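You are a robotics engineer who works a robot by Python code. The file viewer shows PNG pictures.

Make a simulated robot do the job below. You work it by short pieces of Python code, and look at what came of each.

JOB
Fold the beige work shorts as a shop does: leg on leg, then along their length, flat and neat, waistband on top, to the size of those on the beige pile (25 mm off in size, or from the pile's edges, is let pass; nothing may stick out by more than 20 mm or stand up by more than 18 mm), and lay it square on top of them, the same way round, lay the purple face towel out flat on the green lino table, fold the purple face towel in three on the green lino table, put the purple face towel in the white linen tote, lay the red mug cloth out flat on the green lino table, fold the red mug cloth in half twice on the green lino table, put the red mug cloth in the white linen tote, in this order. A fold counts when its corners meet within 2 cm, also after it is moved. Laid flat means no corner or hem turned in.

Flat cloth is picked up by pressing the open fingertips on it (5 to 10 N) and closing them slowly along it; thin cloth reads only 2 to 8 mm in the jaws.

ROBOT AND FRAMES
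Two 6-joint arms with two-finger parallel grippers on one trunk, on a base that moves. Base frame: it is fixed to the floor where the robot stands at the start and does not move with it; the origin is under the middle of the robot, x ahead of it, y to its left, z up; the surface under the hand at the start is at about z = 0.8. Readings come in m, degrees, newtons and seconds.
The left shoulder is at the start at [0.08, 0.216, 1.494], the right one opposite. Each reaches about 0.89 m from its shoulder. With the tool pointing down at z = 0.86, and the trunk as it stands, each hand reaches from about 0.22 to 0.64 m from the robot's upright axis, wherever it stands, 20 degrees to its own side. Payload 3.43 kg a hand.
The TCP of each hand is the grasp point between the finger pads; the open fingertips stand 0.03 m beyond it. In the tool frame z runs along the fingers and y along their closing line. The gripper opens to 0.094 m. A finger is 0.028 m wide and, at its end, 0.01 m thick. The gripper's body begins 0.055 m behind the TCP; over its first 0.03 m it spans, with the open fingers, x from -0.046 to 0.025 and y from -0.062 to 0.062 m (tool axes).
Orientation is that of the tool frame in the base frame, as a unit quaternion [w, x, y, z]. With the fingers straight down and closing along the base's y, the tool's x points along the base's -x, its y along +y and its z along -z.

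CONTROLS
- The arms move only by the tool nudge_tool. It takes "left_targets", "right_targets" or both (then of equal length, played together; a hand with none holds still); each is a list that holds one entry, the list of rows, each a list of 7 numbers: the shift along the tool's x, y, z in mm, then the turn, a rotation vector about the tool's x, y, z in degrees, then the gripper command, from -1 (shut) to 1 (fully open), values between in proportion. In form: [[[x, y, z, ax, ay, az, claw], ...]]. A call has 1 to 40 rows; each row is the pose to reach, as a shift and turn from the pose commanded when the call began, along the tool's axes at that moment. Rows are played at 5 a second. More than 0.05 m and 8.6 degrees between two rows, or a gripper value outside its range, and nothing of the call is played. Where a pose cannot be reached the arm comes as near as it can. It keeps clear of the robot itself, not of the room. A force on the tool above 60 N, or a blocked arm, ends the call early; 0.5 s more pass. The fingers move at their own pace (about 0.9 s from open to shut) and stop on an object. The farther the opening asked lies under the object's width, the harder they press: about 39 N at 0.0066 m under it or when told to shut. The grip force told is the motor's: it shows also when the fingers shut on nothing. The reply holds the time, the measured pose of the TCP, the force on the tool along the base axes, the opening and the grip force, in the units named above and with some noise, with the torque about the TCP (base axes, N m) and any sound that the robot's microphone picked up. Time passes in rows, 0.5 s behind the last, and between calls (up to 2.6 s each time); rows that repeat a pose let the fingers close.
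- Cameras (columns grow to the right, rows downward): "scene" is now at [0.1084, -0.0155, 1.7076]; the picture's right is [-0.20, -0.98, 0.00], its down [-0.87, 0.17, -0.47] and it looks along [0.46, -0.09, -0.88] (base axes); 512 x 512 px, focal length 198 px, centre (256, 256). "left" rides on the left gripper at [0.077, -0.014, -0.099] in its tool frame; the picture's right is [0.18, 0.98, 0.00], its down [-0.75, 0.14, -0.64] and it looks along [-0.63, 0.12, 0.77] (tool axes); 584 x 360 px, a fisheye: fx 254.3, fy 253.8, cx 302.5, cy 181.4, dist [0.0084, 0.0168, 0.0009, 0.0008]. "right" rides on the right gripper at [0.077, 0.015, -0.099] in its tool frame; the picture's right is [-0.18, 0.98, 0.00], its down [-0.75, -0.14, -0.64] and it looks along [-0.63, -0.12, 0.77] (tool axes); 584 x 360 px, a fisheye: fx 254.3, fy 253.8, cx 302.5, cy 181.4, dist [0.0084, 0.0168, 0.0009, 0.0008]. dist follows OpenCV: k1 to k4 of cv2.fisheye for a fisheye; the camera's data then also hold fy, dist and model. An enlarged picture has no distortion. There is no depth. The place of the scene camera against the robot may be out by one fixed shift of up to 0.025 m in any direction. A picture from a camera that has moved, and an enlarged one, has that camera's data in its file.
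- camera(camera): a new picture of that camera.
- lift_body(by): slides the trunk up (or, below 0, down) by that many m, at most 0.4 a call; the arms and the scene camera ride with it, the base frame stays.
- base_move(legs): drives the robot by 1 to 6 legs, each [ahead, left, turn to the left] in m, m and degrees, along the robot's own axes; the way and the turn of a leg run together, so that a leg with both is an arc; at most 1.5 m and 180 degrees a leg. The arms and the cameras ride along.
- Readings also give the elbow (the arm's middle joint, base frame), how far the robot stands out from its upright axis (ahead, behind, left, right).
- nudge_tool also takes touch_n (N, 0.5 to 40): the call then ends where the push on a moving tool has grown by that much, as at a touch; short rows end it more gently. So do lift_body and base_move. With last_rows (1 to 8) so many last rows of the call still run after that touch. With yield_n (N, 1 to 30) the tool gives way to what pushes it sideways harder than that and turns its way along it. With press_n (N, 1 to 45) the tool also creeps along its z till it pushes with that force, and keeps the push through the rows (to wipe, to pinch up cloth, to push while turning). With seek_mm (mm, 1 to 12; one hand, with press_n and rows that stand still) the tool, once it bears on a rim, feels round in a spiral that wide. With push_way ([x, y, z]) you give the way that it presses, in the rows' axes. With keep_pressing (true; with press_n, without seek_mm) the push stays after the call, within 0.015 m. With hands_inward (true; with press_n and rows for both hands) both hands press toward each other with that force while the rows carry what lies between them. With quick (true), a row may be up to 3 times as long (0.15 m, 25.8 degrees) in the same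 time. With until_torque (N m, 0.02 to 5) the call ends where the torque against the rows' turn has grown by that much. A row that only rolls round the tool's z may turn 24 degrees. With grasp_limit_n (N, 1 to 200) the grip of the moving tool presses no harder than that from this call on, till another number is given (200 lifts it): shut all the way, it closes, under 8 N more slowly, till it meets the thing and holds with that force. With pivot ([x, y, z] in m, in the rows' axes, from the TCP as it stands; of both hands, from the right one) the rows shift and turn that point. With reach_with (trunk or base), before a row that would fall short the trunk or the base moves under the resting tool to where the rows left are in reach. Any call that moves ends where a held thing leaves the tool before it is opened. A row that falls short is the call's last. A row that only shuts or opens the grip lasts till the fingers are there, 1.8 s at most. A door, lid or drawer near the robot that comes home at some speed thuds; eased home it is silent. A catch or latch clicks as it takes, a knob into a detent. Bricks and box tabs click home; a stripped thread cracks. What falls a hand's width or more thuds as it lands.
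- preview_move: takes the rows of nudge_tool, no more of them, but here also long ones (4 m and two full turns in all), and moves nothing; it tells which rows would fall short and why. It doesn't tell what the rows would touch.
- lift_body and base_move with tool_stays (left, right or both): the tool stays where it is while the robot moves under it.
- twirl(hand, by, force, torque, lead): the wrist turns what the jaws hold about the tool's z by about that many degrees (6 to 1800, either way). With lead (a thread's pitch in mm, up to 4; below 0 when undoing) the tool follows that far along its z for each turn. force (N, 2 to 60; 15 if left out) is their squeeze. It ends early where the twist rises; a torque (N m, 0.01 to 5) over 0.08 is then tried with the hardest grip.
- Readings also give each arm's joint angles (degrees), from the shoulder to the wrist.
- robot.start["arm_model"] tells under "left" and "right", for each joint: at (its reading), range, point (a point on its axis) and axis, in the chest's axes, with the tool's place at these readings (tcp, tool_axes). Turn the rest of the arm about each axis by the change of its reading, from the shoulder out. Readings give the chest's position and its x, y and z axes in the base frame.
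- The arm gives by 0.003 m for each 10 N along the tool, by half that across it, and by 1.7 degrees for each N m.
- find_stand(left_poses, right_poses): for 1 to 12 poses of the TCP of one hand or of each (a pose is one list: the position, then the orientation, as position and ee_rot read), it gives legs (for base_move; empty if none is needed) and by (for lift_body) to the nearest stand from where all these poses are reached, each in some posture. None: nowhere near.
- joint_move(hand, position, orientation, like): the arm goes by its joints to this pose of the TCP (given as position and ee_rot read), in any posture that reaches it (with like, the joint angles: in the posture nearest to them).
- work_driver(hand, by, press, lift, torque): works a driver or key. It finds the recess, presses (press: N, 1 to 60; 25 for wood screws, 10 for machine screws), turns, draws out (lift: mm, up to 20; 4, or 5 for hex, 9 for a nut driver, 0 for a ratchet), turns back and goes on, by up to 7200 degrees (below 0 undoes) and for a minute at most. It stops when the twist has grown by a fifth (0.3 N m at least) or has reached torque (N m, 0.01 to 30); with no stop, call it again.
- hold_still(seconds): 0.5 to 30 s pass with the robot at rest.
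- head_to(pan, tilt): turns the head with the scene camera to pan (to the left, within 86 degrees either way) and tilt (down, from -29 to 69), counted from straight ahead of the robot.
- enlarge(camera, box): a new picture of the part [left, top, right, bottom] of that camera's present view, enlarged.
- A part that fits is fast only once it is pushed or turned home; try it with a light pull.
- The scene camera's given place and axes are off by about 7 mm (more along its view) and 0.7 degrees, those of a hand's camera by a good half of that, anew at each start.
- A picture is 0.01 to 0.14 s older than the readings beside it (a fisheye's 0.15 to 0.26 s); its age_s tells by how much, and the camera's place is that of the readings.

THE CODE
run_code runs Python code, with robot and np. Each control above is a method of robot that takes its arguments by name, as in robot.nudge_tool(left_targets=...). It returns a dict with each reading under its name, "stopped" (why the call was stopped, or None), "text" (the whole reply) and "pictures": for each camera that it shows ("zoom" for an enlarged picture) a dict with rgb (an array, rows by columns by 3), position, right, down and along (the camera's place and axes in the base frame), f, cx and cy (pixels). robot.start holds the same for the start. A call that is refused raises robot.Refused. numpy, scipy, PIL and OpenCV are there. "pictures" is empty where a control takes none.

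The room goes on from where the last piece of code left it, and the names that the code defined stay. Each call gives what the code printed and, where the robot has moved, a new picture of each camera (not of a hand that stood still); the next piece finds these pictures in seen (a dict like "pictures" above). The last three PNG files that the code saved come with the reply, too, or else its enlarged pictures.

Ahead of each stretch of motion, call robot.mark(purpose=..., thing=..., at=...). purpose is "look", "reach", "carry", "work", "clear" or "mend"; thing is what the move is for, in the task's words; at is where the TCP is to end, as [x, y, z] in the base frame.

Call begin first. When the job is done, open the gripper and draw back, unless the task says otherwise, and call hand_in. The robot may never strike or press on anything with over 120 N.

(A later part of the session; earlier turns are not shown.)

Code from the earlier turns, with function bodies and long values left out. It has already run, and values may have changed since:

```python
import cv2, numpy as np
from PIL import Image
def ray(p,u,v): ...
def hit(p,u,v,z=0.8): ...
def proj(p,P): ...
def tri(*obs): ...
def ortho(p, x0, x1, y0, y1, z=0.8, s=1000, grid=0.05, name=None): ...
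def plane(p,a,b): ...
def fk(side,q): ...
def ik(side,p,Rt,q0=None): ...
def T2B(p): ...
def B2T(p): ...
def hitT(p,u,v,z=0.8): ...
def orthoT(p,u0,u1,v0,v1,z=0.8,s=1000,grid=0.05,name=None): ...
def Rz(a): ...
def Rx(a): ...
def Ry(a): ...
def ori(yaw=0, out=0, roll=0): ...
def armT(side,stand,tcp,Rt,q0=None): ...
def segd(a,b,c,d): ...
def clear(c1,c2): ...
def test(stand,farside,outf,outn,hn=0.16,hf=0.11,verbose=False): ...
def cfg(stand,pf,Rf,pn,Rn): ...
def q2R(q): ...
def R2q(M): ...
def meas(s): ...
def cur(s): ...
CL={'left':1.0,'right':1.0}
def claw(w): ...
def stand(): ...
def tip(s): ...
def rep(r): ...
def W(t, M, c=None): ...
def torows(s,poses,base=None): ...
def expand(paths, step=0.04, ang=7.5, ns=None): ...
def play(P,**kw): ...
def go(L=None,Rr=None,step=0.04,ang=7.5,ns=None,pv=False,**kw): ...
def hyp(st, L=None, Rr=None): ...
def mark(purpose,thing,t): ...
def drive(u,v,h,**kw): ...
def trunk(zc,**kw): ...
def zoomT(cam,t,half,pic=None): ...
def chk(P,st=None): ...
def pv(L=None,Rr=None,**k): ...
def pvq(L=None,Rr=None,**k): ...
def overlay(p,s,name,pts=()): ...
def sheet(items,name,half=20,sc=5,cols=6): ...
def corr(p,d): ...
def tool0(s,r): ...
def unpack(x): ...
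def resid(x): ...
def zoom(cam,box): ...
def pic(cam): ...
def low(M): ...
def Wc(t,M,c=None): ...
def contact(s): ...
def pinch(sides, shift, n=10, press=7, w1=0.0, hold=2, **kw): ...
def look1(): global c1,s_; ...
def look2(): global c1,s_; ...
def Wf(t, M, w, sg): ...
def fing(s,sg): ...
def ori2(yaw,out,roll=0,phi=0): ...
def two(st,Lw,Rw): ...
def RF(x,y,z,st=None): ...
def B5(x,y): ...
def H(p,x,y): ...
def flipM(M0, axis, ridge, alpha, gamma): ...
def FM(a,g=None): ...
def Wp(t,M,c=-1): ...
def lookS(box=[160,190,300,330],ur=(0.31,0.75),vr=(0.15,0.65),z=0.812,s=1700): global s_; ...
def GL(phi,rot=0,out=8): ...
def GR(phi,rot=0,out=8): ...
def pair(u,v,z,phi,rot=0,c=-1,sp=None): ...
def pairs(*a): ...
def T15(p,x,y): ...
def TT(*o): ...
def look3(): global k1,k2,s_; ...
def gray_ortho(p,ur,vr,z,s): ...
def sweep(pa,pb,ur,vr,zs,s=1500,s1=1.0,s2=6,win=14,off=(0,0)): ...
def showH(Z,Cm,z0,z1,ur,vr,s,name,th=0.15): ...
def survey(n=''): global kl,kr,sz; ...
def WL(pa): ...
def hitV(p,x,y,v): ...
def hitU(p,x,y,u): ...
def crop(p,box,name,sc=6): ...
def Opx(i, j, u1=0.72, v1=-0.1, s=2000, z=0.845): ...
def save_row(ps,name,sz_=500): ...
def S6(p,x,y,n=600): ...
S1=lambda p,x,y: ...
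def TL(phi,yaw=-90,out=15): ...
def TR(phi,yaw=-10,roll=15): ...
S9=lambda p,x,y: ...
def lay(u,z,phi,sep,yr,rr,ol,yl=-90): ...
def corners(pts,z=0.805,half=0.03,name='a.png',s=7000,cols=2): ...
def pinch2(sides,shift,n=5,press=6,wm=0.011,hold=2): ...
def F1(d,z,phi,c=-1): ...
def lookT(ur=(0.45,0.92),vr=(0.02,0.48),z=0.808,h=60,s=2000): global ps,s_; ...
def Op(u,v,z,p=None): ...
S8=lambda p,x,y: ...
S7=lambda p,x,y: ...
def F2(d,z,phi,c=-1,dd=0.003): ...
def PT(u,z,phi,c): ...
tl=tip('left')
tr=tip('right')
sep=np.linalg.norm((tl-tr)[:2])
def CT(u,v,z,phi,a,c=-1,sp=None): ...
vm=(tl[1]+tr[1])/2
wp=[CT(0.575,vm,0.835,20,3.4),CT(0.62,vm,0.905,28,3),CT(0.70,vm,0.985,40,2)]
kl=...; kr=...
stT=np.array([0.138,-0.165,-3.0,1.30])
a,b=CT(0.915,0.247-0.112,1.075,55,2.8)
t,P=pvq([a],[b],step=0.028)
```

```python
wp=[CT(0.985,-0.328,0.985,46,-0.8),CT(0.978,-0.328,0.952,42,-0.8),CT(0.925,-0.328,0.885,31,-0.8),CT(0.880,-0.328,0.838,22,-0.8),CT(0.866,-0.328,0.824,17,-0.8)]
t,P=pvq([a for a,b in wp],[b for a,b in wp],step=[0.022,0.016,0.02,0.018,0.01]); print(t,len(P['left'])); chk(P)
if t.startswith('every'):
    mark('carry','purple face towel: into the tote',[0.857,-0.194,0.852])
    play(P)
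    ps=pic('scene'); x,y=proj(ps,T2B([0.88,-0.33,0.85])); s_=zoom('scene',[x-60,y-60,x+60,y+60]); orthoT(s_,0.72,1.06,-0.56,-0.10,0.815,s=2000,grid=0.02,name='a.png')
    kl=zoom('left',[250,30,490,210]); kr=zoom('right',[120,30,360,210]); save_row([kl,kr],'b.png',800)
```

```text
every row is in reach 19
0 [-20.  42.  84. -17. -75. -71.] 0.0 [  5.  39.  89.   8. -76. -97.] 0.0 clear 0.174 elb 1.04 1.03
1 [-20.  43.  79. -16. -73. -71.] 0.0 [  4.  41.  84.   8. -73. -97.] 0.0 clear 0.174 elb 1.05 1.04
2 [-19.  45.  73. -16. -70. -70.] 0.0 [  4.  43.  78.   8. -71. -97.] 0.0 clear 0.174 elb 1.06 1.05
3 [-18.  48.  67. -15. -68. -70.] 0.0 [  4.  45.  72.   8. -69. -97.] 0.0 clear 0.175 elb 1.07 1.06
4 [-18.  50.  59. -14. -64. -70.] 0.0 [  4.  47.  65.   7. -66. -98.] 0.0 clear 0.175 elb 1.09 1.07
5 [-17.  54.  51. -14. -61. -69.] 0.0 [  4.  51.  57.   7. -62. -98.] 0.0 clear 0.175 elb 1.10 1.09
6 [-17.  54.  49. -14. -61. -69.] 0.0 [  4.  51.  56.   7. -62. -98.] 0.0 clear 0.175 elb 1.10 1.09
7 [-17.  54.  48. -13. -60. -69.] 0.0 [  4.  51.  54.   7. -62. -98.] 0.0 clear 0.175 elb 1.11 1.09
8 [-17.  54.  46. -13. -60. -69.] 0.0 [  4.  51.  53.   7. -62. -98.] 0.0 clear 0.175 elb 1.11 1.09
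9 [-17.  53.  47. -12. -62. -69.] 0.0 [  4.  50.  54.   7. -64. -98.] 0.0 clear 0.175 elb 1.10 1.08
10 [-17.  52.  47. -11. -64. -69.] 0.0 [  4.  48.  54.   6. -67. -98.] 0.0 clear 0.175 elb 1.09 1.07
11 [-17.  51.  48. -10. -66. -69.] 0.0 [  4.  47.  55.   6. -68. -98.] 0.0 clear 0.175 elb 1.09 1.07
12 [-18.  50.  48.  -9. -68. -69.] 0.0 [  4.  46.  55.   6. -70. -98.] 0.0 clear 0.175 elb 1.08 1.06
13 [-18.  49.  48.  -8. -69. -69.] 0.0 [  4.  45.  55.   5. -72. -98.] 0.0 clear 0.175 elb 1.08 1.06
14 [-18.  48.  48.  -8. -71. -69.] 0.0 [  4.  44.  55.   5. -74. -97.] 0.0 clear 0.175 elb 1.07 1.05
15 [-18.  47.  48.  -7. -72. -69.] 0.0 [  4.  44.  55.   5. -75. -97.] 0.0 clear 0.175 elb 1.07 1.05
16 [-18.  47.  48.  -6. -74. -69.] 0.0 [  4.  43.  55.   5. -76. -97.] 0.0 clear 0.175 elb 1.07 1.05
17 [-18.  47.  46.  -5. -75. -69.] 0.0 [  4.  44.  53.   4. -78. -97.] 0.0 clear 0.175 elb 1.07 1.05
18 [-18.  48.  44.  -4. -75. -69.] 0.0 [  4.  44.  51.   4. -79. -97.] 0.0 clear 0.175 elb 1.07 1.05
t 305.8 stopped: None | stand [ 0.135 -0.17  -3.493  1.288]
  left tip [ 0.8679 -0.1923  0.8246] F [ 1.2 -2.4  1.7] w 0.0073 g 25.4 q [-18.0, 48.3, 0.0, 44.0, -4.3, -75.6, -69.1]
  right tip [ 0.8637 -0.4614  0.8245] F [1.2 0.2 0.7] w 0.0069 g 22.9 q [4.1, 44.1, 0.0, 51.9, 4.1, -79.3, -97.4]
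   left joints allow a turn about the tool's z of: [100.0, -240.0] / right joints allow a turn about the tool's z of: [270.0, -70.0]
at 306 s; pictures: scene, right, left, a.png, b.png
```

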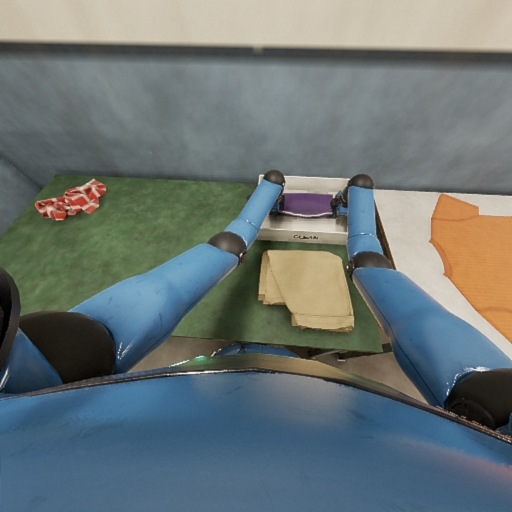

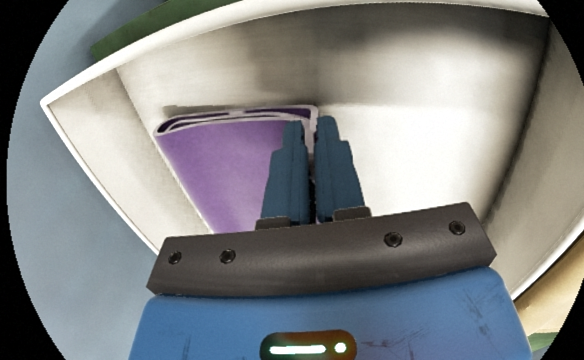

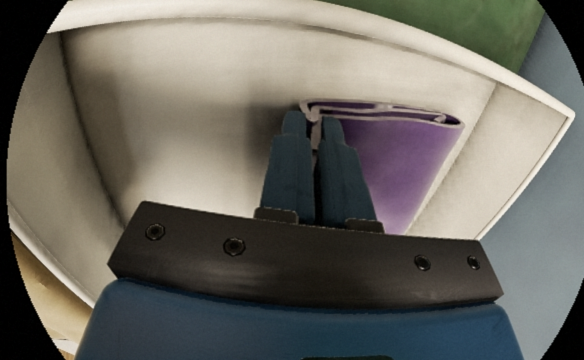

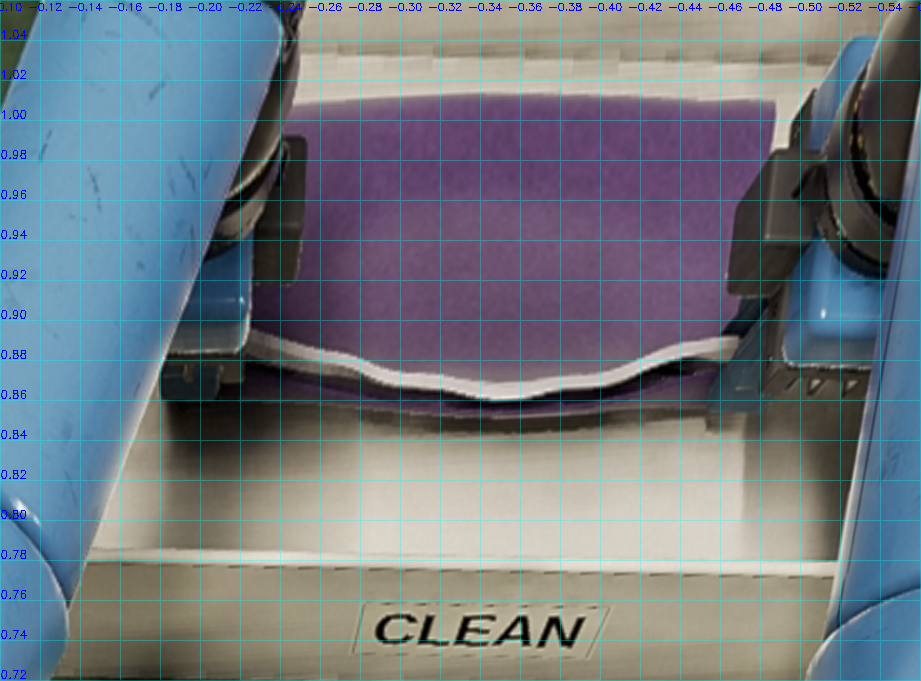

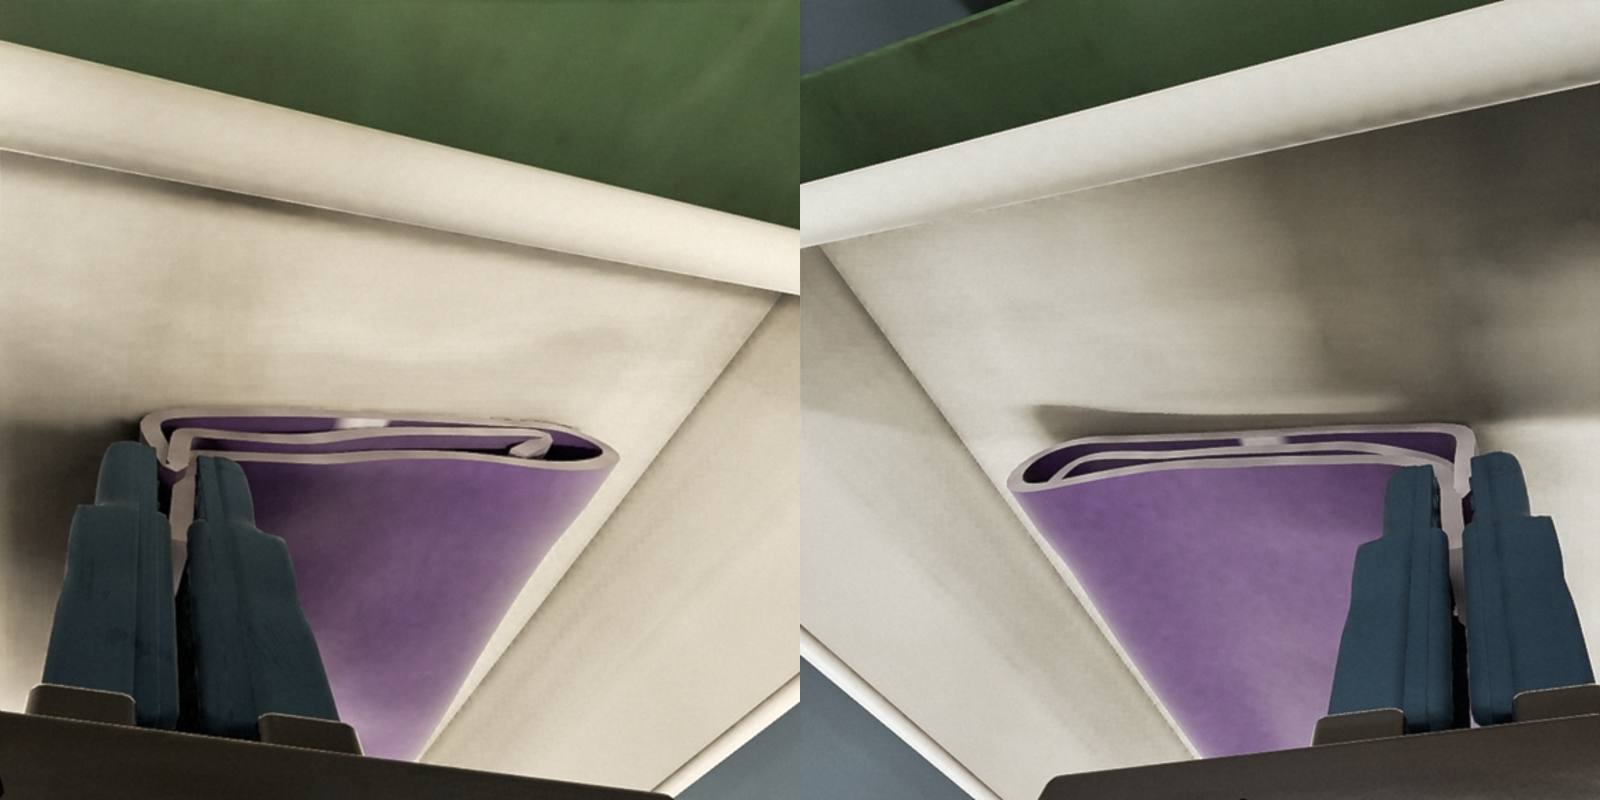

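```python
for nm,p,q,v in [('L far',kl,(620,459),-0.178),('L hook',kl,(551,440),-0.18),('L hem1',kl,(510,453),-0.18),('L stripe',kl,(360,423),-0.178),('L nose',kl,(175,470),-0.18),('L bend',kl,(143,420),-0.178),('R far',kr,(208,487),-0.477),('R hem1',kr,(258,475),-0.475),('R stripe',kr,(462,441),-0.477),('R nose',kr,(660,495),-0.475)]:
    print(nm,hitV(*S8(p,*q),v))
k1=zoom('left',[400,80,480,160]);k2=zoom('left',[275,75,375,175]); save_row([k2,k1],'a.png',800)
```

```text
L far [ 1.0026 -0.178   0.8225]
L hook [ 0.9921 -0.18    0.8081]
L hem1 [ 0.969  -0.18    0.8166]
L stripe [ 0.9259 -0.178   0.806 ]
L nose [ 0.8679 -0.18    0.8273]
L bend [ 0.8658 -0.178   0.8087]
R far [ 0.9864 -0.477   0.8374]
R hem1 [ 0.978  -0.475   0.8282]
R stripe [ 0.916  -0.477   0.8169]
R nose [ 0.857  -0.475   0.8392]
at 306 s; pictures: a.png
```

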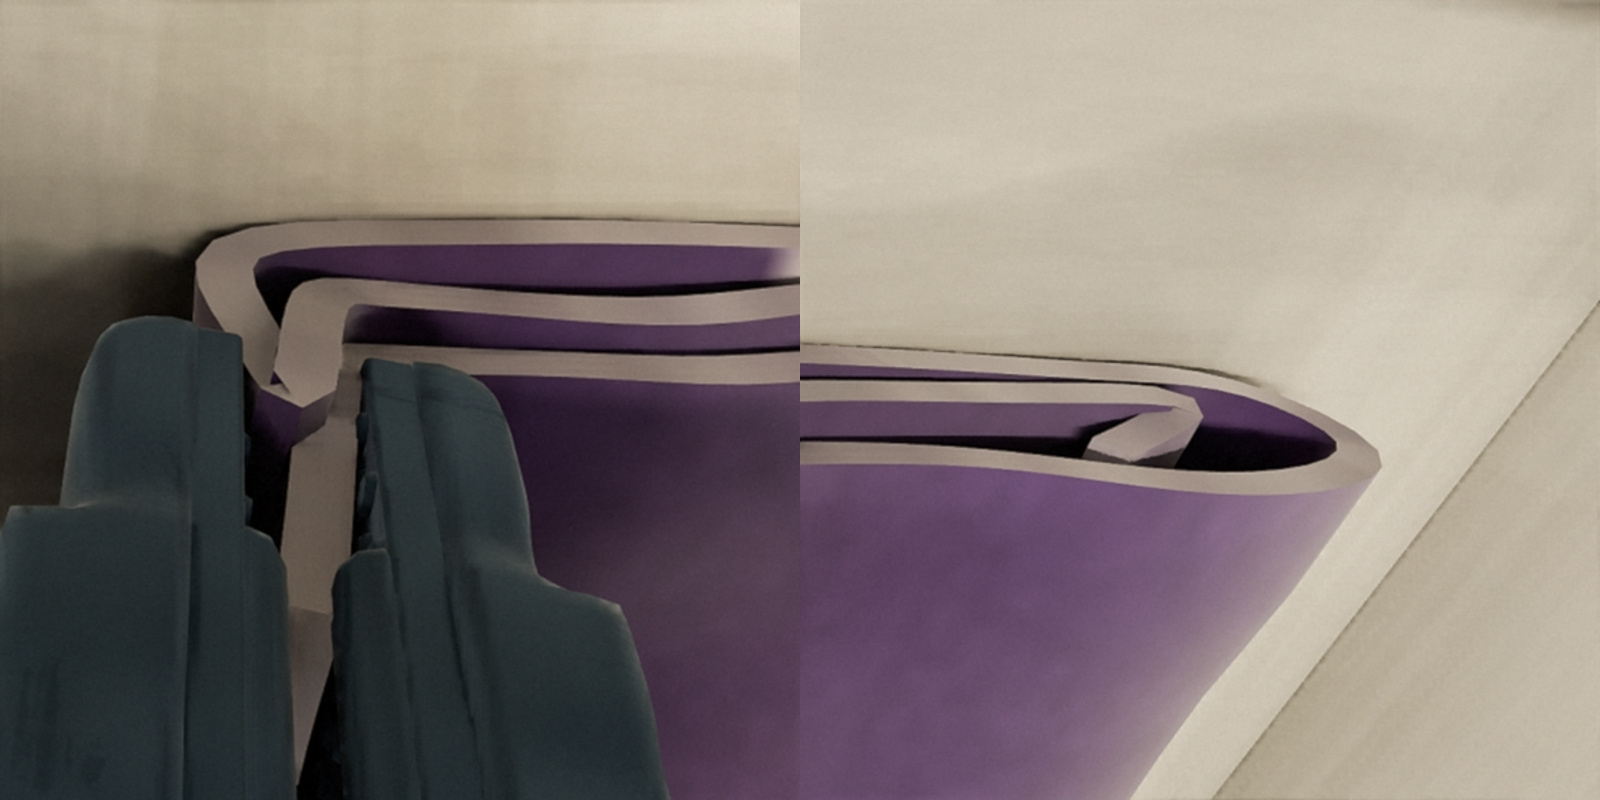

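```python
c1=claw(0.046)
wp=[CT(0.864,-0.328,0.822,12,-0.8),CT(0.846,-0.328,0.821,9,-0.8,c1),CT(0.846,-0.328,0.821,9,-0.8,c1),CT(0.846,-0.328,0.862,12,-0.8,c1)]
t,P=pvq([a for a,b in wp],[b for a,b in wp],step=[0.01,0.01,0.01,0.016],ns=[1,4,1,0]); print(t,len(P['left'])); chk(P)
if t.startswith('every'):
    mark('clear','purple face towel',[0.84,-0.194,0.89])
    play(P,grasp_limit_n=200)
    def lookB():
        global s_,ps,kl,kr
        ps=pic('scene'); x,y=proj(ps,T2B([0.88,-0.33,0.85])); s_=zoom('scene',[x-60,y-60,x+60,y+60]); orthoT(s_,0.76,1.06,-0.56,-0.10,0.82,s=2000,grid=0.02,name='a.png')
        kl=zoom('left',[250,30,470,180]); kr=zoom('right',[140,30,360,180]); save_row([kl,kr],'b.png',800)
    lookB()
```

```text
every row is in reach 9
0 [-17.  54.  32.  -2. -75. -70.] 0.0 [  4.  49.  43.   3. -80. -97.] 0.0 clear 0.175 elb 1.11 1.08
1 [-18.  54.  34.  -2. -76. -70.] 0.0 [  4.  49.  44.   3. -81. -97.] 0.0 clear 0.175 elb 1.10 1.08
2 [-18.  53.  35.  -2. -77. -70.] 0.0 [  4.  48.  44.   3. -83. -97.] 0.0 clear 0.175 elb 1.10 1.07
3 [-18.  53.  36.  -2. -79. -70.] 0.0 [  4.  48.  45.   3. -84. -97.] 0.0 clear 0.175 elb 1.10 1.07
4 [-18.  52.  37.  -1. -80. -70.] 0.0 [  4.  47.  46.   3. -85. -97.] 0.0 clear 0.175 elb 1.09 1.07
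5 [-18.  52.  37.  -1. -80. -70.] 0.0 [  4.  47.  46.   3. -85. -97.] 0.0 clear 0.175 elb 1.09 1.07
6 [-18.  50.  43.  -2. -83. -70.] 0.0 [  4.  46.  51.   3. -87. -97.] 0.0 clear 0.175 elb 1.09 1.06
7 [-18.  49.  47.  -2. -86. -70.] 0.0 [  4.  45.  55.   3. -89. -97.] 0.0 clear 0.175 elb 1.08 1.06
8 [-18.  48.  51.  -2. -88. -70.] 0.0 [  4.  45.  58.   3. -91. -97.] 0.0 clear 0.175 elb 1.07 1.06
t 308.3 stopped: None | stand [ 0.135 -0.169 -3.493  1.288]
  left tip [ 0.847  -0.1926  0.8621] F [ 0.4 -1.9 -0.8] w 0.0462 g 0.2 q [-18.0, 48.0, 0.0, 52.2, -2.4, -88.3, -69.5]
  right tip [ 0.8435 -0.4613  0.8621] F [1.2 0.3 0.3] w 0.0459 g 0.0 q [4.1, 44.6, 0.0, 58.7, 3.3, -91.6, -96.7]
   left joints allow a turn about the tool's z of: [100.0, -240.0] / right joints allow a turn about the tool's z of: [260.0, -70.0]
at 308 s; pictures: scene, right, left, a.png, b.png
```

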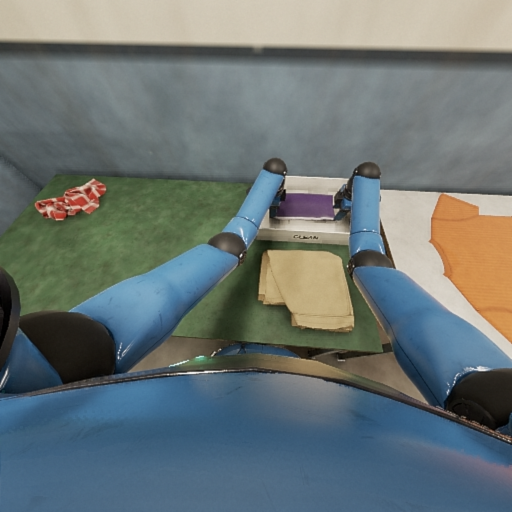

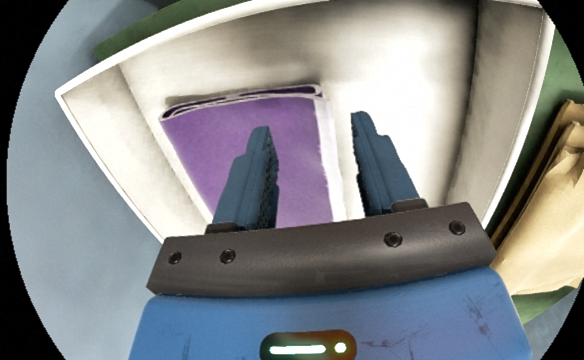

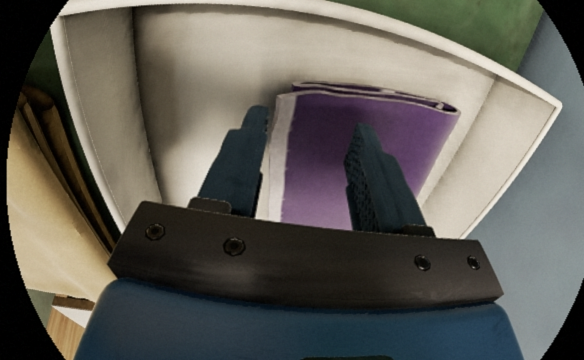

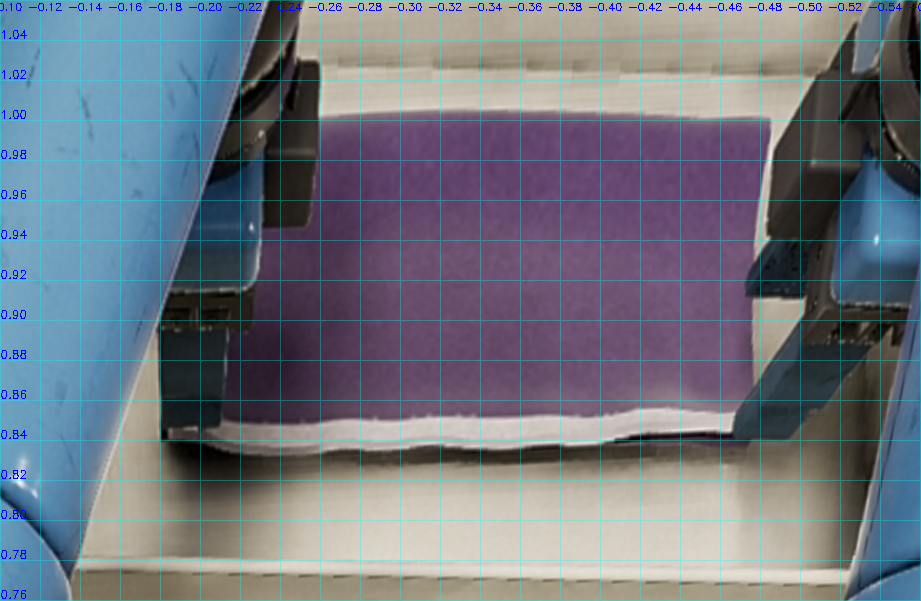

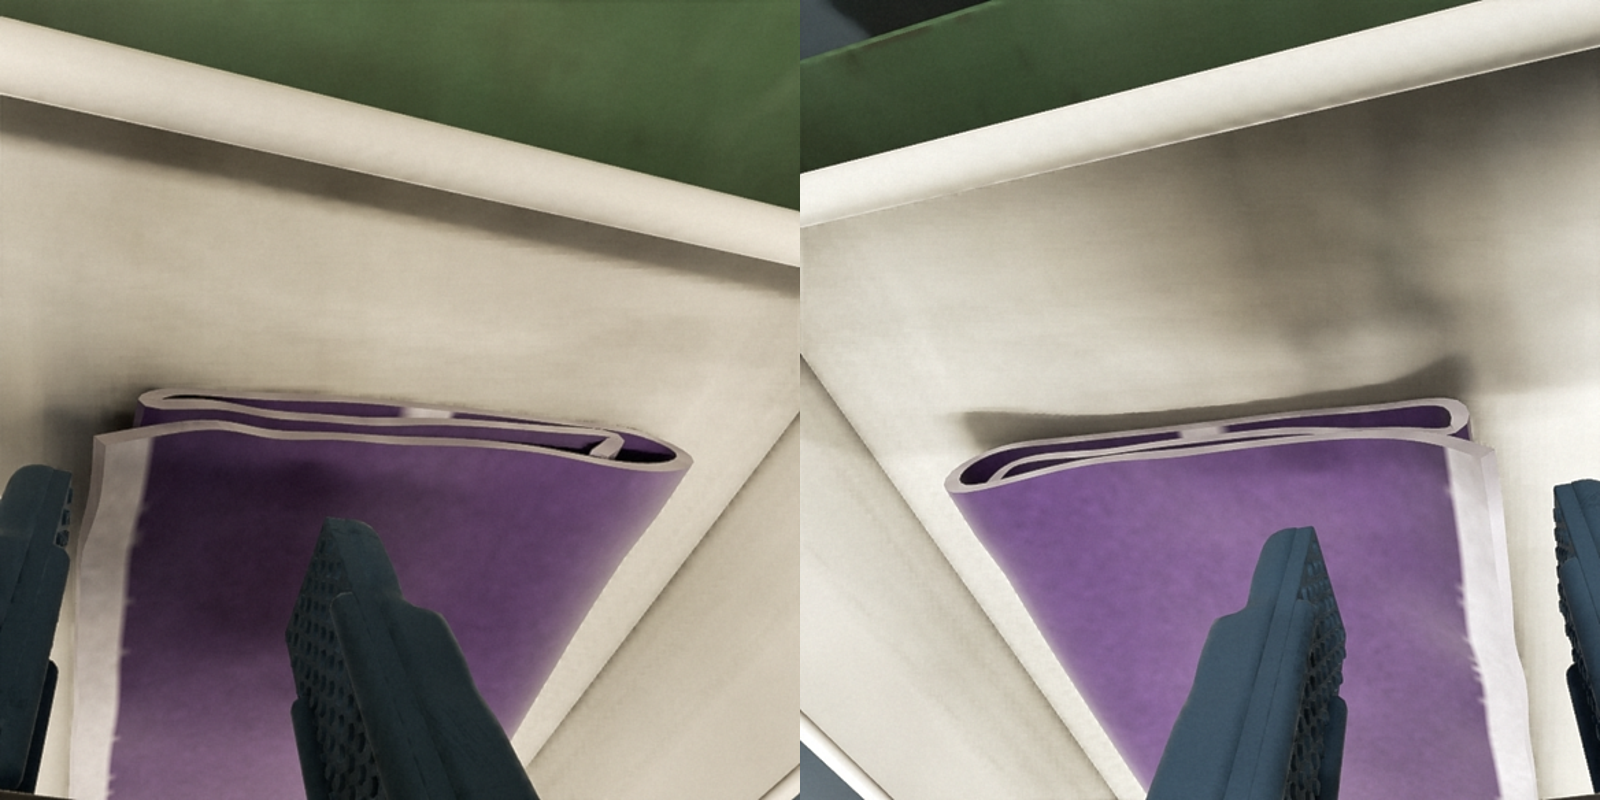

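```python
for nm,p,q,v in [('L far',kl,(692,460),-0.178),('L hook',kl,(623,440),-0.18),('L hem1',kl,(598,455),-0.18),('L stripe',kl,(427,412),-0.178),('L nose',kl,(138,400),-0.179),('L hem2',kl,(98,441),-0.179),('R far',kr,(145,487),-0.479),('R hem1',kr,(197,476),-0.477),('R stripe',kr,(402,430),-0.479),('R nose',kr,(670,415),-0.478),('R hem2',kr,(690,451),-0.476)]:
    print(nm,hitV(*S8(p,*q),v))
print('R far tri',TT(Op(1.001,-0.485,0.82),S8(kr,146,487)))
k1=zoom('left',[405,75,475,145]);k2=zoom('right',[145,80,215,150]); save_row([k1,k2],'a.png',800)
```

```text
L far [ 1.0011 -0.178   0.8206]
L hook [ 0.9908 -0.18    0.8052]
L hem1 [ 0.9719 -0.18    0.8183]
L stripe [ 0.9242 -0.178   0.805 ]
L nose [ 0.8437 -0.179   0.8141]
L hem2 [ 0.8315 -0.179   0.8382]
R far [ 0.9788 -0.479   0.8417]
R hem1 [ 0.9692 -0.477   0.8335]
R stripe [ 0.9102 -0.479   0.8229]
R nose [ 0.8397 -0.478   0.829 ]
R hem2 [ 0.8335 -0.476   0.8435]
R far tri (array([ 0.983 , -0.4771,  0.8372]), [[0.1, -0.6], [1.6, -0.5]])
at 308 s; pictures: a.png
```

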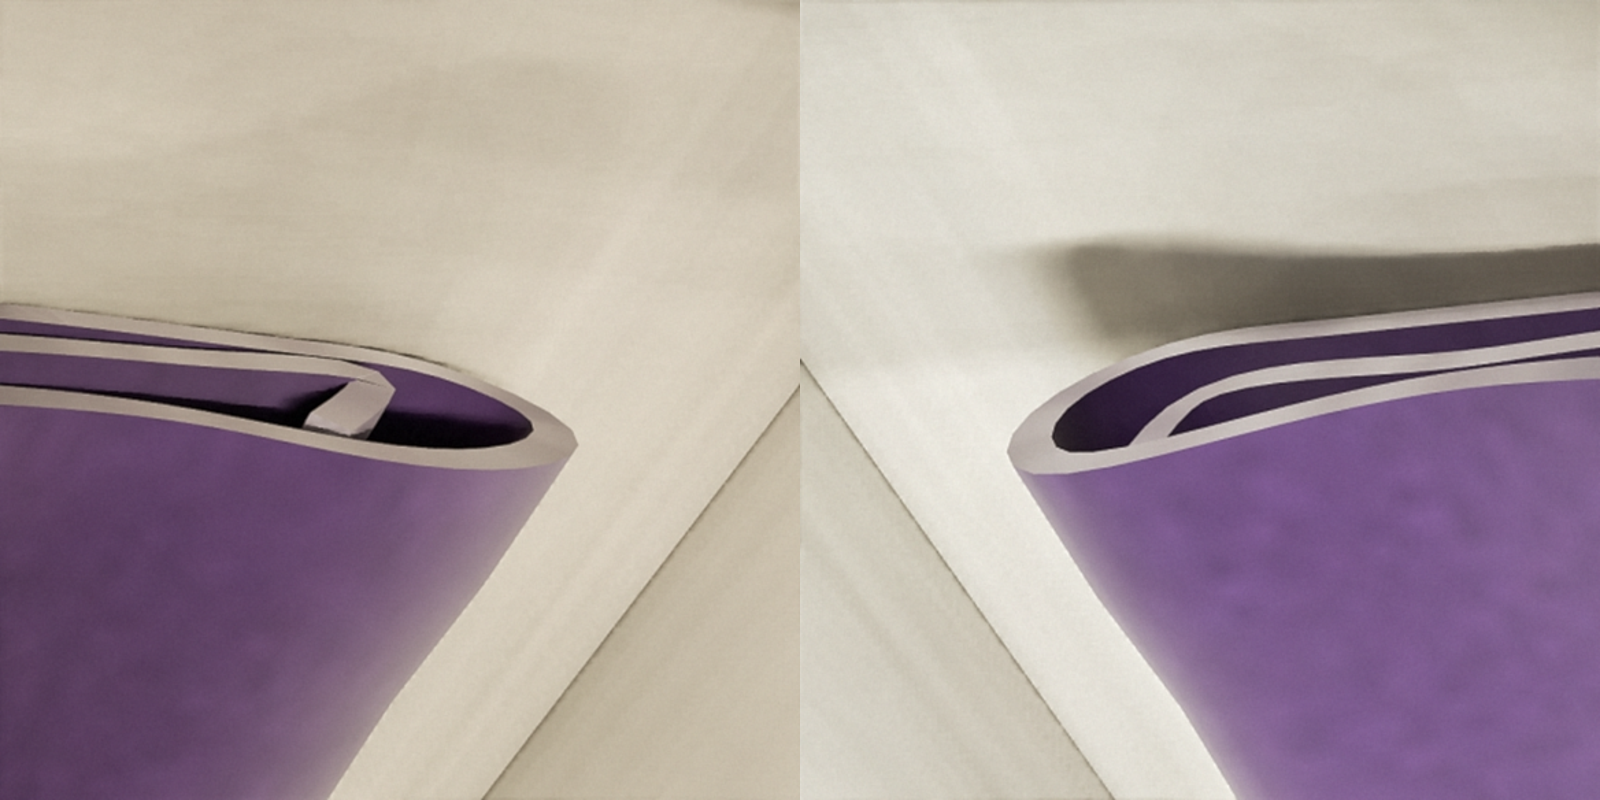

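```python
def Wl(t,M):  # shut fingers, by the lowest (near) tip edge
    return W(np.array(t,float)+M[:,1]*0.010*np.sign(M[2,1]),M,-1)
for ph in (26,30,34):
    for u in (0.905,0.935):
        print(ph,u,end=' '); two(stand(),Wl([u,-0.196,0.814],GL(ph,-0.8,0)),Wl([u,-0.46,0.814],GR(ph,-0.8,0)))
```

```text
26 0.905 L [-19.  56.  25. -11. -57. -65.] 0.0 R [  3.  49.  39.   3. -62. -96.] 0.0 clear 0.164 elb 1.12
26 0.935 L [-17.  62.  12. -11. -48. -65.] 17.9 R [  3.  62.  13.   3. -47. -97.] 7.5 clear 0.170 elb 1.15
30 0.905 L [-19.  50.  36. -13. -58. -64.] 0.0 R [  3.  45.  46.   3. -61. -97.] 0.0 clear 0.164 elb 1.08
30 0.935 L [-18.  61.  12. -14. -45. -62.] 9.7 R [  3.  57.  21.   4. -48. -97.] 0.0 clear 0.168 elb 1.15
34 0.905 L [-20.  46.  42. -15. -57. -63.] 0.0 R [  3.  41.  51.   4. -59. -97.] 0.0 clear 0.164 elb 1.06
34 0.935 L [-18.  61.  12. -17. -42. -59.] 2.1 R [  3.  50.  34.   4. -50. -97.] 0.0 clear 0.165 elb 1.14
at 308 s; pictures: none, as the robot has not moved
```

```python
for zc in (1.23,1.20):
  s2=stand().copy(); s2[3]=zc
  two(s2,cur('left'),cur('right'))
  for ph in (26,30):
    for u in (0.895,0.925):
        print(zc,ph,u,end=' '); two(s2,Wl([u,-0.192,0.814],GL(ph,-0.8,5)),Wl([u,-0.46,0.814],GR(ph,-0.8,0)))
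x,y=proj(ps,T2B([0.9,0.77,0.82])); rB=zoom('scene',[x-45,y-45,x+45,y+45]); Image.fromarray(rB['rgb']).resize((1024,1024),Image.BICUBIC).save('a.png')
```

```text
L [-18.  50.  58.  -2. -97. -70.] 0.0 R [   4.   47.   65.    3. -100.  -96.] 0.0 clear 0.175 elb 1.03
1.23 26 0.895 L [-17.  47.  52.  -4. -73. -72.] 0.0 R [  3.  46.  56.   3. -76. -96.] 0.0 clear 0.176 elb 1.01
1.23 26 0.925 L [-16.  56.  35.  -4. -65. -72.] 0.0 R [  3.  54.  40.   3. -68. -96.] 0.0 clear 0.176 elb 1.06
1.23 30 0.895 L [-17.  44.  57.  -5. -71. -71.] 0.0 R [  3.  42.  61.   3. -73. -96.] 0.0 clear 0.176 elb 1.00
1.23 30 0.925 L [-16.  51.  43.  -5. -65. -72.] 0.0 R [  3.  49.  47.   3. -67. -96.] 0.0 clear 0.176 elb 1.03
L [ -18.   52.   61.   -2. -101.  -70.] 0.0 R [   4.   49.   67.    4. -104.  -96.] 0.0 clear 0.175 elb 1.00
1.2 26 0.895 L [-17.  48.  56.  -4. -78. -72.] 0.0 R [  3.  46.  60.   3. -80. -96.] 0.0 clear 0.176 elb 0.99
1.2 26 0.925 L [-16.  56.  41.  -3. -71. -72.] 0.0 R [  3.  54.  46.   2. -73. -96.] 0.0 clear 0.176 elb 1.03
1.2 30 0.895 L [-17.  45.  61.  -5. -76. -72.] 0.0 R [  3.  43.  65.   3. -78. -96.] 0.0 clear 0.176 elb 0.97
1.2 30 0.925 L [-16.  51.  48.  -5. -70. -72.] 0.0 R [  3.  50.  52.   3. -72. -96.] 0.0 clear 0.176 elb 1.00
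at 308 s; pictures: a.png
```

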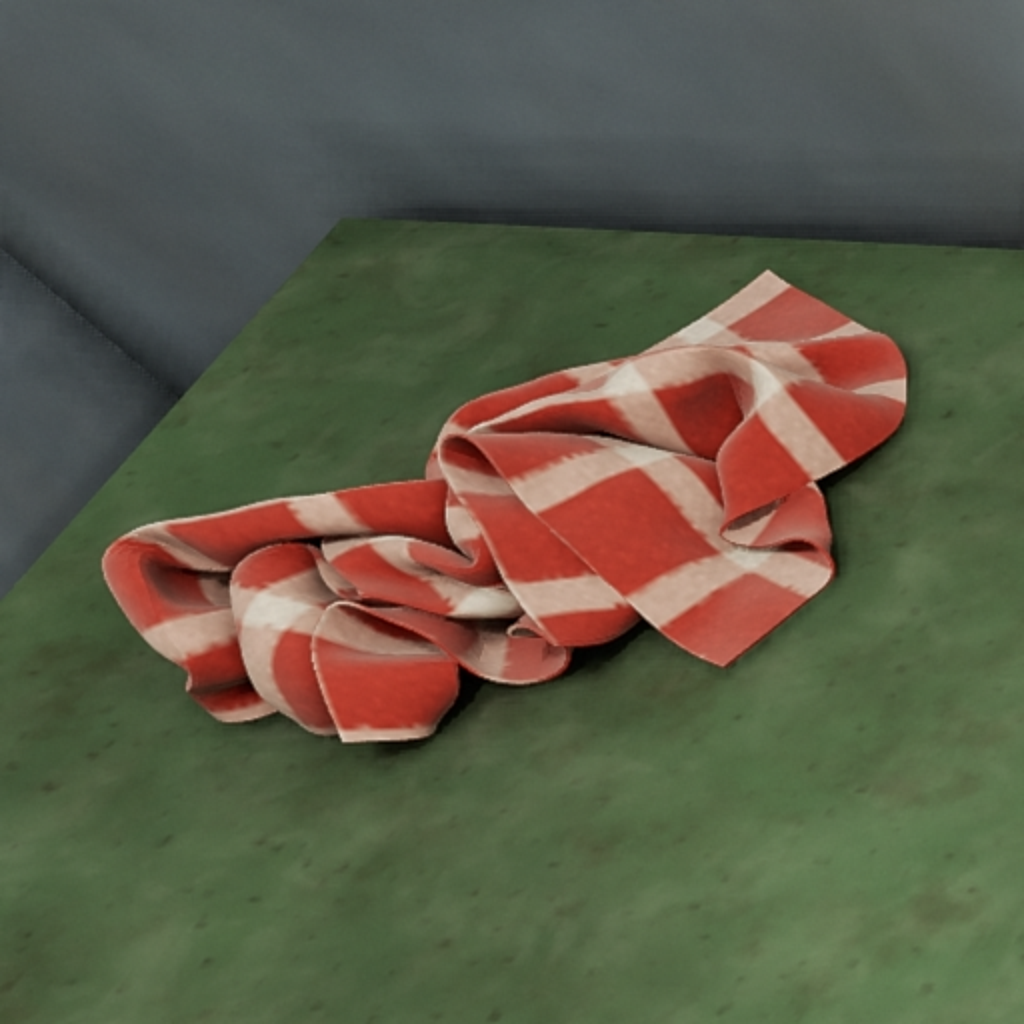

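```python
mark('mend','purple face towel: unhook the inner corner',[0.90,-0.19,0.845])
trunk(1.23,tool_stays='both')
Ms=GL(29,-0.8,3)
L=[Wl([0.885,-0.193,0.848],GL(25,-0.8,3)),Wl([0.897,-0.193,0.826],Ms),Wl([0.899,-0.193,0.8155],Ms),Wl([0.914,-0.193,0.8150],Ms)]
t,P=pvq(L,None,step=[0.014,0.012,0.006,0.005]); print(t); 
if t.startswith('every'):
    play(P)
    kl=zoom('left',[215,60,435,210]); Image.fromarray(kl['rgb']).resize((1100,1100),Image.BICUBIC).save('a.png')
```

```text
t 309.7 stopped: None | stand [ 0.135 -0.169 -3.493  1.231]
  left tip [ 0.8477 -0.1926  0.8628] F [-0.4 -0.7 -0.5] w 0.0462 g 0.1 q [-18.0, 49.9, 0.0, 58.9, -2.4, -96.8, -69.9]
  right tip [ 0.8441 -0.4616  0.8631] F [ 0.8 -0.4 -0.3] w 0.0459 g 0.0 q [4.1, 46.9, 0.0, 64.8, 3.4, -100.0, -96.2]
every row is in reach
t 312.4 stopped: None | stand [ 0.135 -0.169 -3.493  1.231]
  left tip [ 0.9226 -0.1933  0.8202] F [-2.9 -0.8  0.1] w 0.0 g 29.4 q [-17.4, 50.1, 0.0, 46.4, -7.5, -68.1, -69.8]
  right tip [ 0.8438 -0.4615  0.8625] F [ 0.2 -0.7 -0.3] w 0.0459 g 0.1 q [4.1, 46.9, 0.0, 64.7, 3.4, -99.9, -96.2]
   left joints allow a turn about the tool's z of: [100.0, -240.0]
at 312 s; pictures: scene, left, a.png
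```

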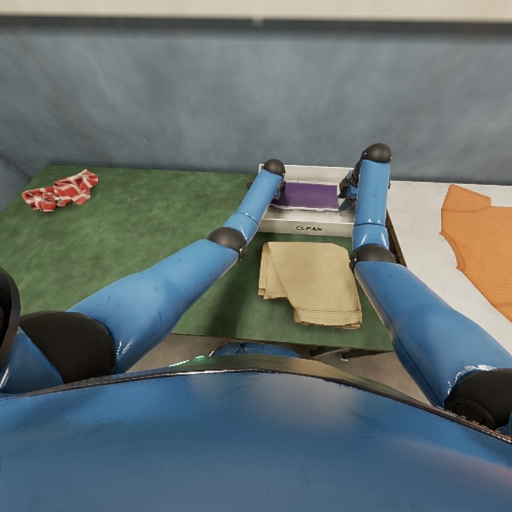

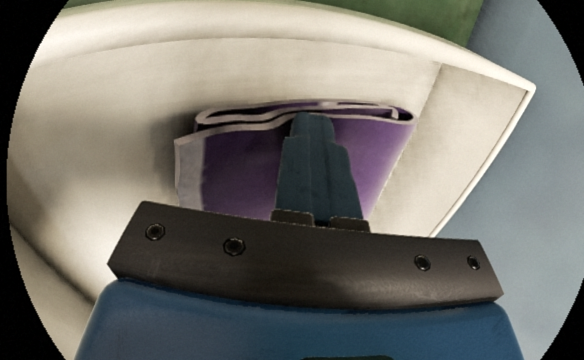

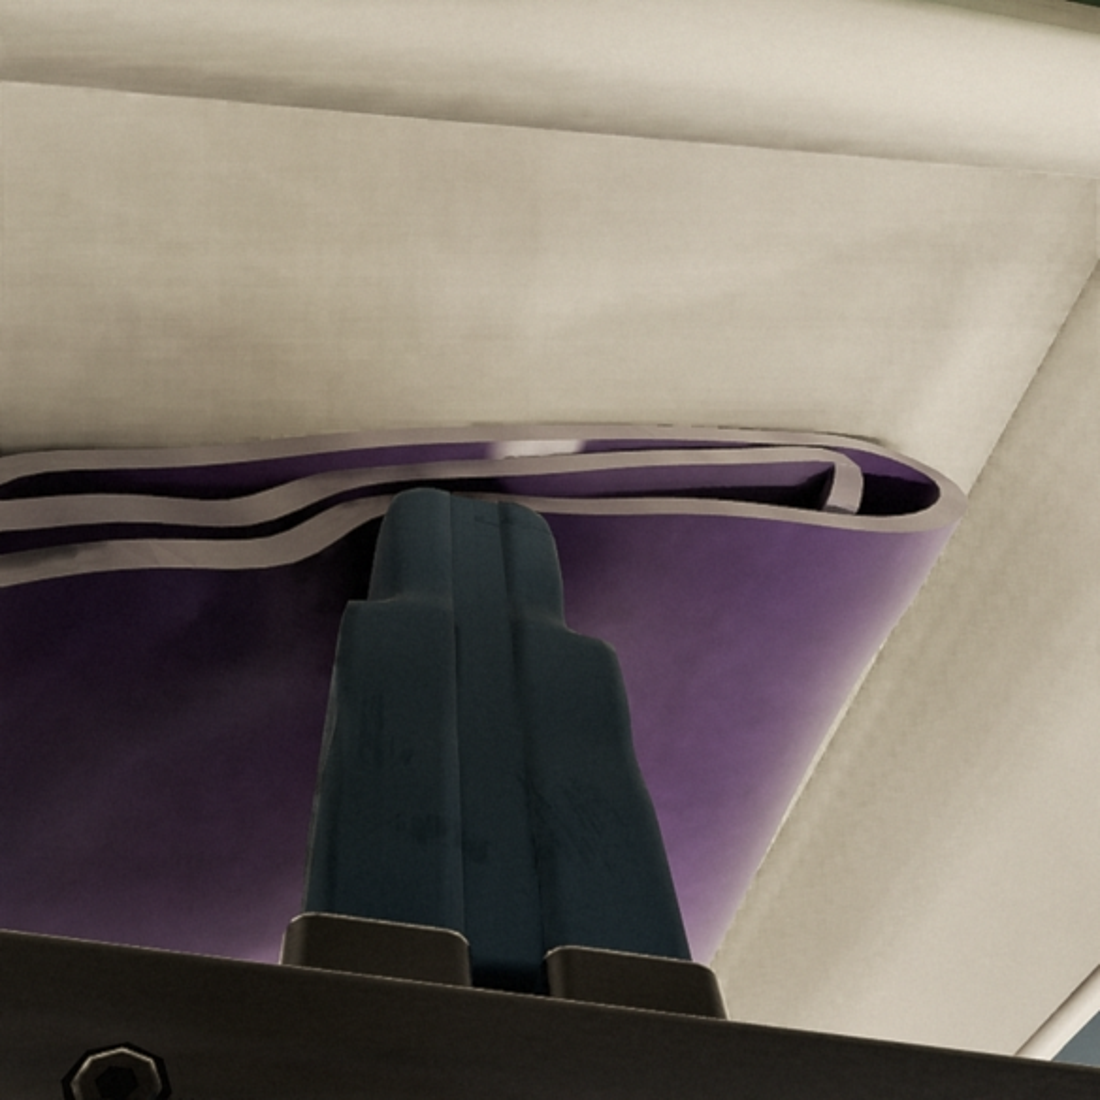

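```python
def lookL(name='a.png',box=[160,50,440,200]):
    global kl
    kl=zoom('left',box); Image.fromarray(kl['rgb']).resize((1400,1400),Image.BICUBIC).crop((0,350,1400,900)).save(name)
S11=lambda p,x,y:S6(p,x,y,1100)
for nm,q,v in [('far',(968,500),-0.178),('hook',(858,470),-0.18),('hem1',(840,511),-0.18),('stripe',(540,442),-0.178)]:
    print(nm,hitV(*S11(kl,*q),v))
pl=pic('left')
for nm,q,v in [('nose',(194,116),-0.179),('hem2',(174,140),-0.179)]: print(nm,hitV(pl,*q,v))
lookL()
```

```text
far [ 0.9984 -0.178   0.8345]
hook [ 0.9912 -0.18    0.8205]
hem1 [ 0.978 -0.18   0.83 ]
stripe [ 0.9412 -0.178   0.8079]
nose [ 0.8642 -0.179   0.8044]
hem2 [ 0.8525 -0.179   0.8224]
at 312 s; pictures: a.png
```

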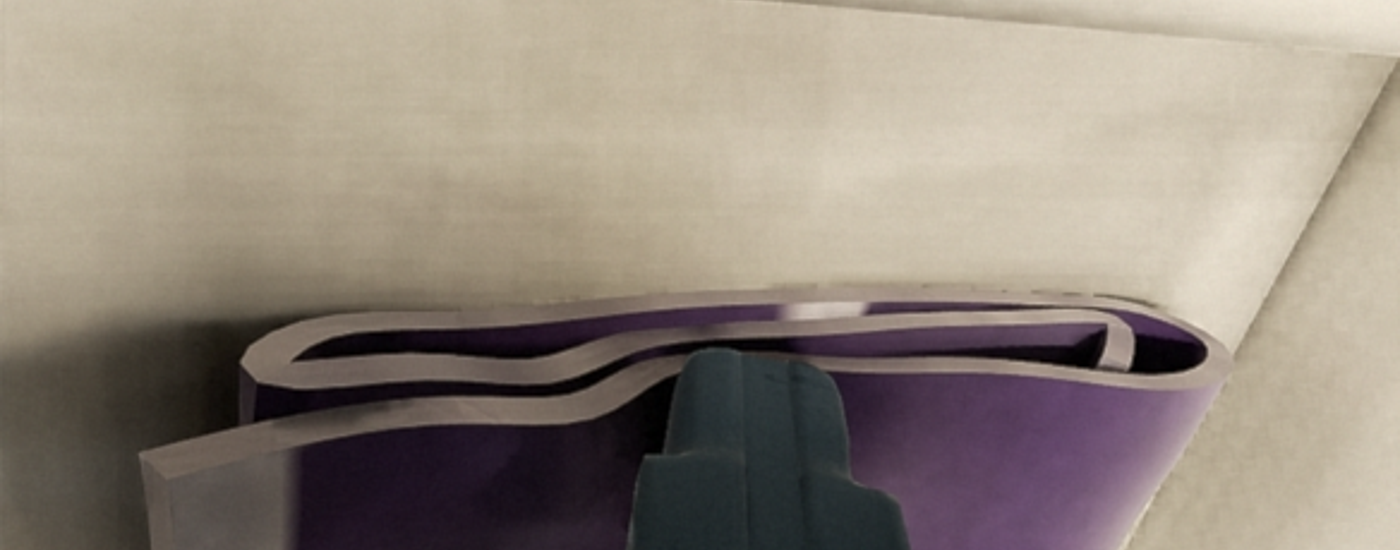

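```python
mark('mend','purple face towel: draw it nearer in the tote',[0.845,-0.193,0.845])
Rr=[Wl([0.885,-0.458,0.848],GR(25,-0.8,3)),Wl([0.897,-0.458,0.826],GR(28,-0.8,3)),Wl([0.897,-0.458,0.8140],GR(28,-0.8,3)),Wl([0.852,-0.458,0.8140],GR(21,-0.8,3)),Wl([0.855,-0.458,0.850],GR(21,-0.8,3))]
L=[Wl([0.905,-0.193,0.8145],Ms),Wl([0.899,-0.193,0.8140],Ms),Wl([0.897,-0.193,0.8140],GL(28,-0.8,3)),Wl([0.852,-0.193,0.8140],GL(21,-0.8,3)),Wl([0.858,-0.193,0.850],GL(23,-0.8,3))]
t,P=pvq(L,Rr,step=[0.014,0.012,0.006,0.009,0.018]); print(t,len(P['left']))
if t.startswith('every'):
    play(P); lookB()
    kl=zoom('left',[190,40,430,190]); kr=zoom('right',[180,40,420,190]); save_row([kl,kr],'b.png',900)
```

```text
every row is in reach 17
t 316.3 stopped: None | stand [ 0.135 -0.169 -3.493  1.231]
  left tip [ 0.8665 -0.193   0.8535] F [-0.2 -0.2 -2.2] w 0.0 g 29.4 q [-18.5, 44.0, 0.0, 66.0, -5.6, -87.3, -70.3]
  right tip [ 0.8645 -0.4576  0.8539] F [ 1.4  1.1 -0.7] w 0.0 g 29.0 q [4.2, 43.1, 0.0, 68.3, 5.3, -90.9, -96.4]
   left joints allow a turn about the tool's z of: [100.0, -240.0] / right joints allow a turn about the tool's z of: [260.0, -70.0]
at 316 s; pictures: scene, right, left, a.png, b.png
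```

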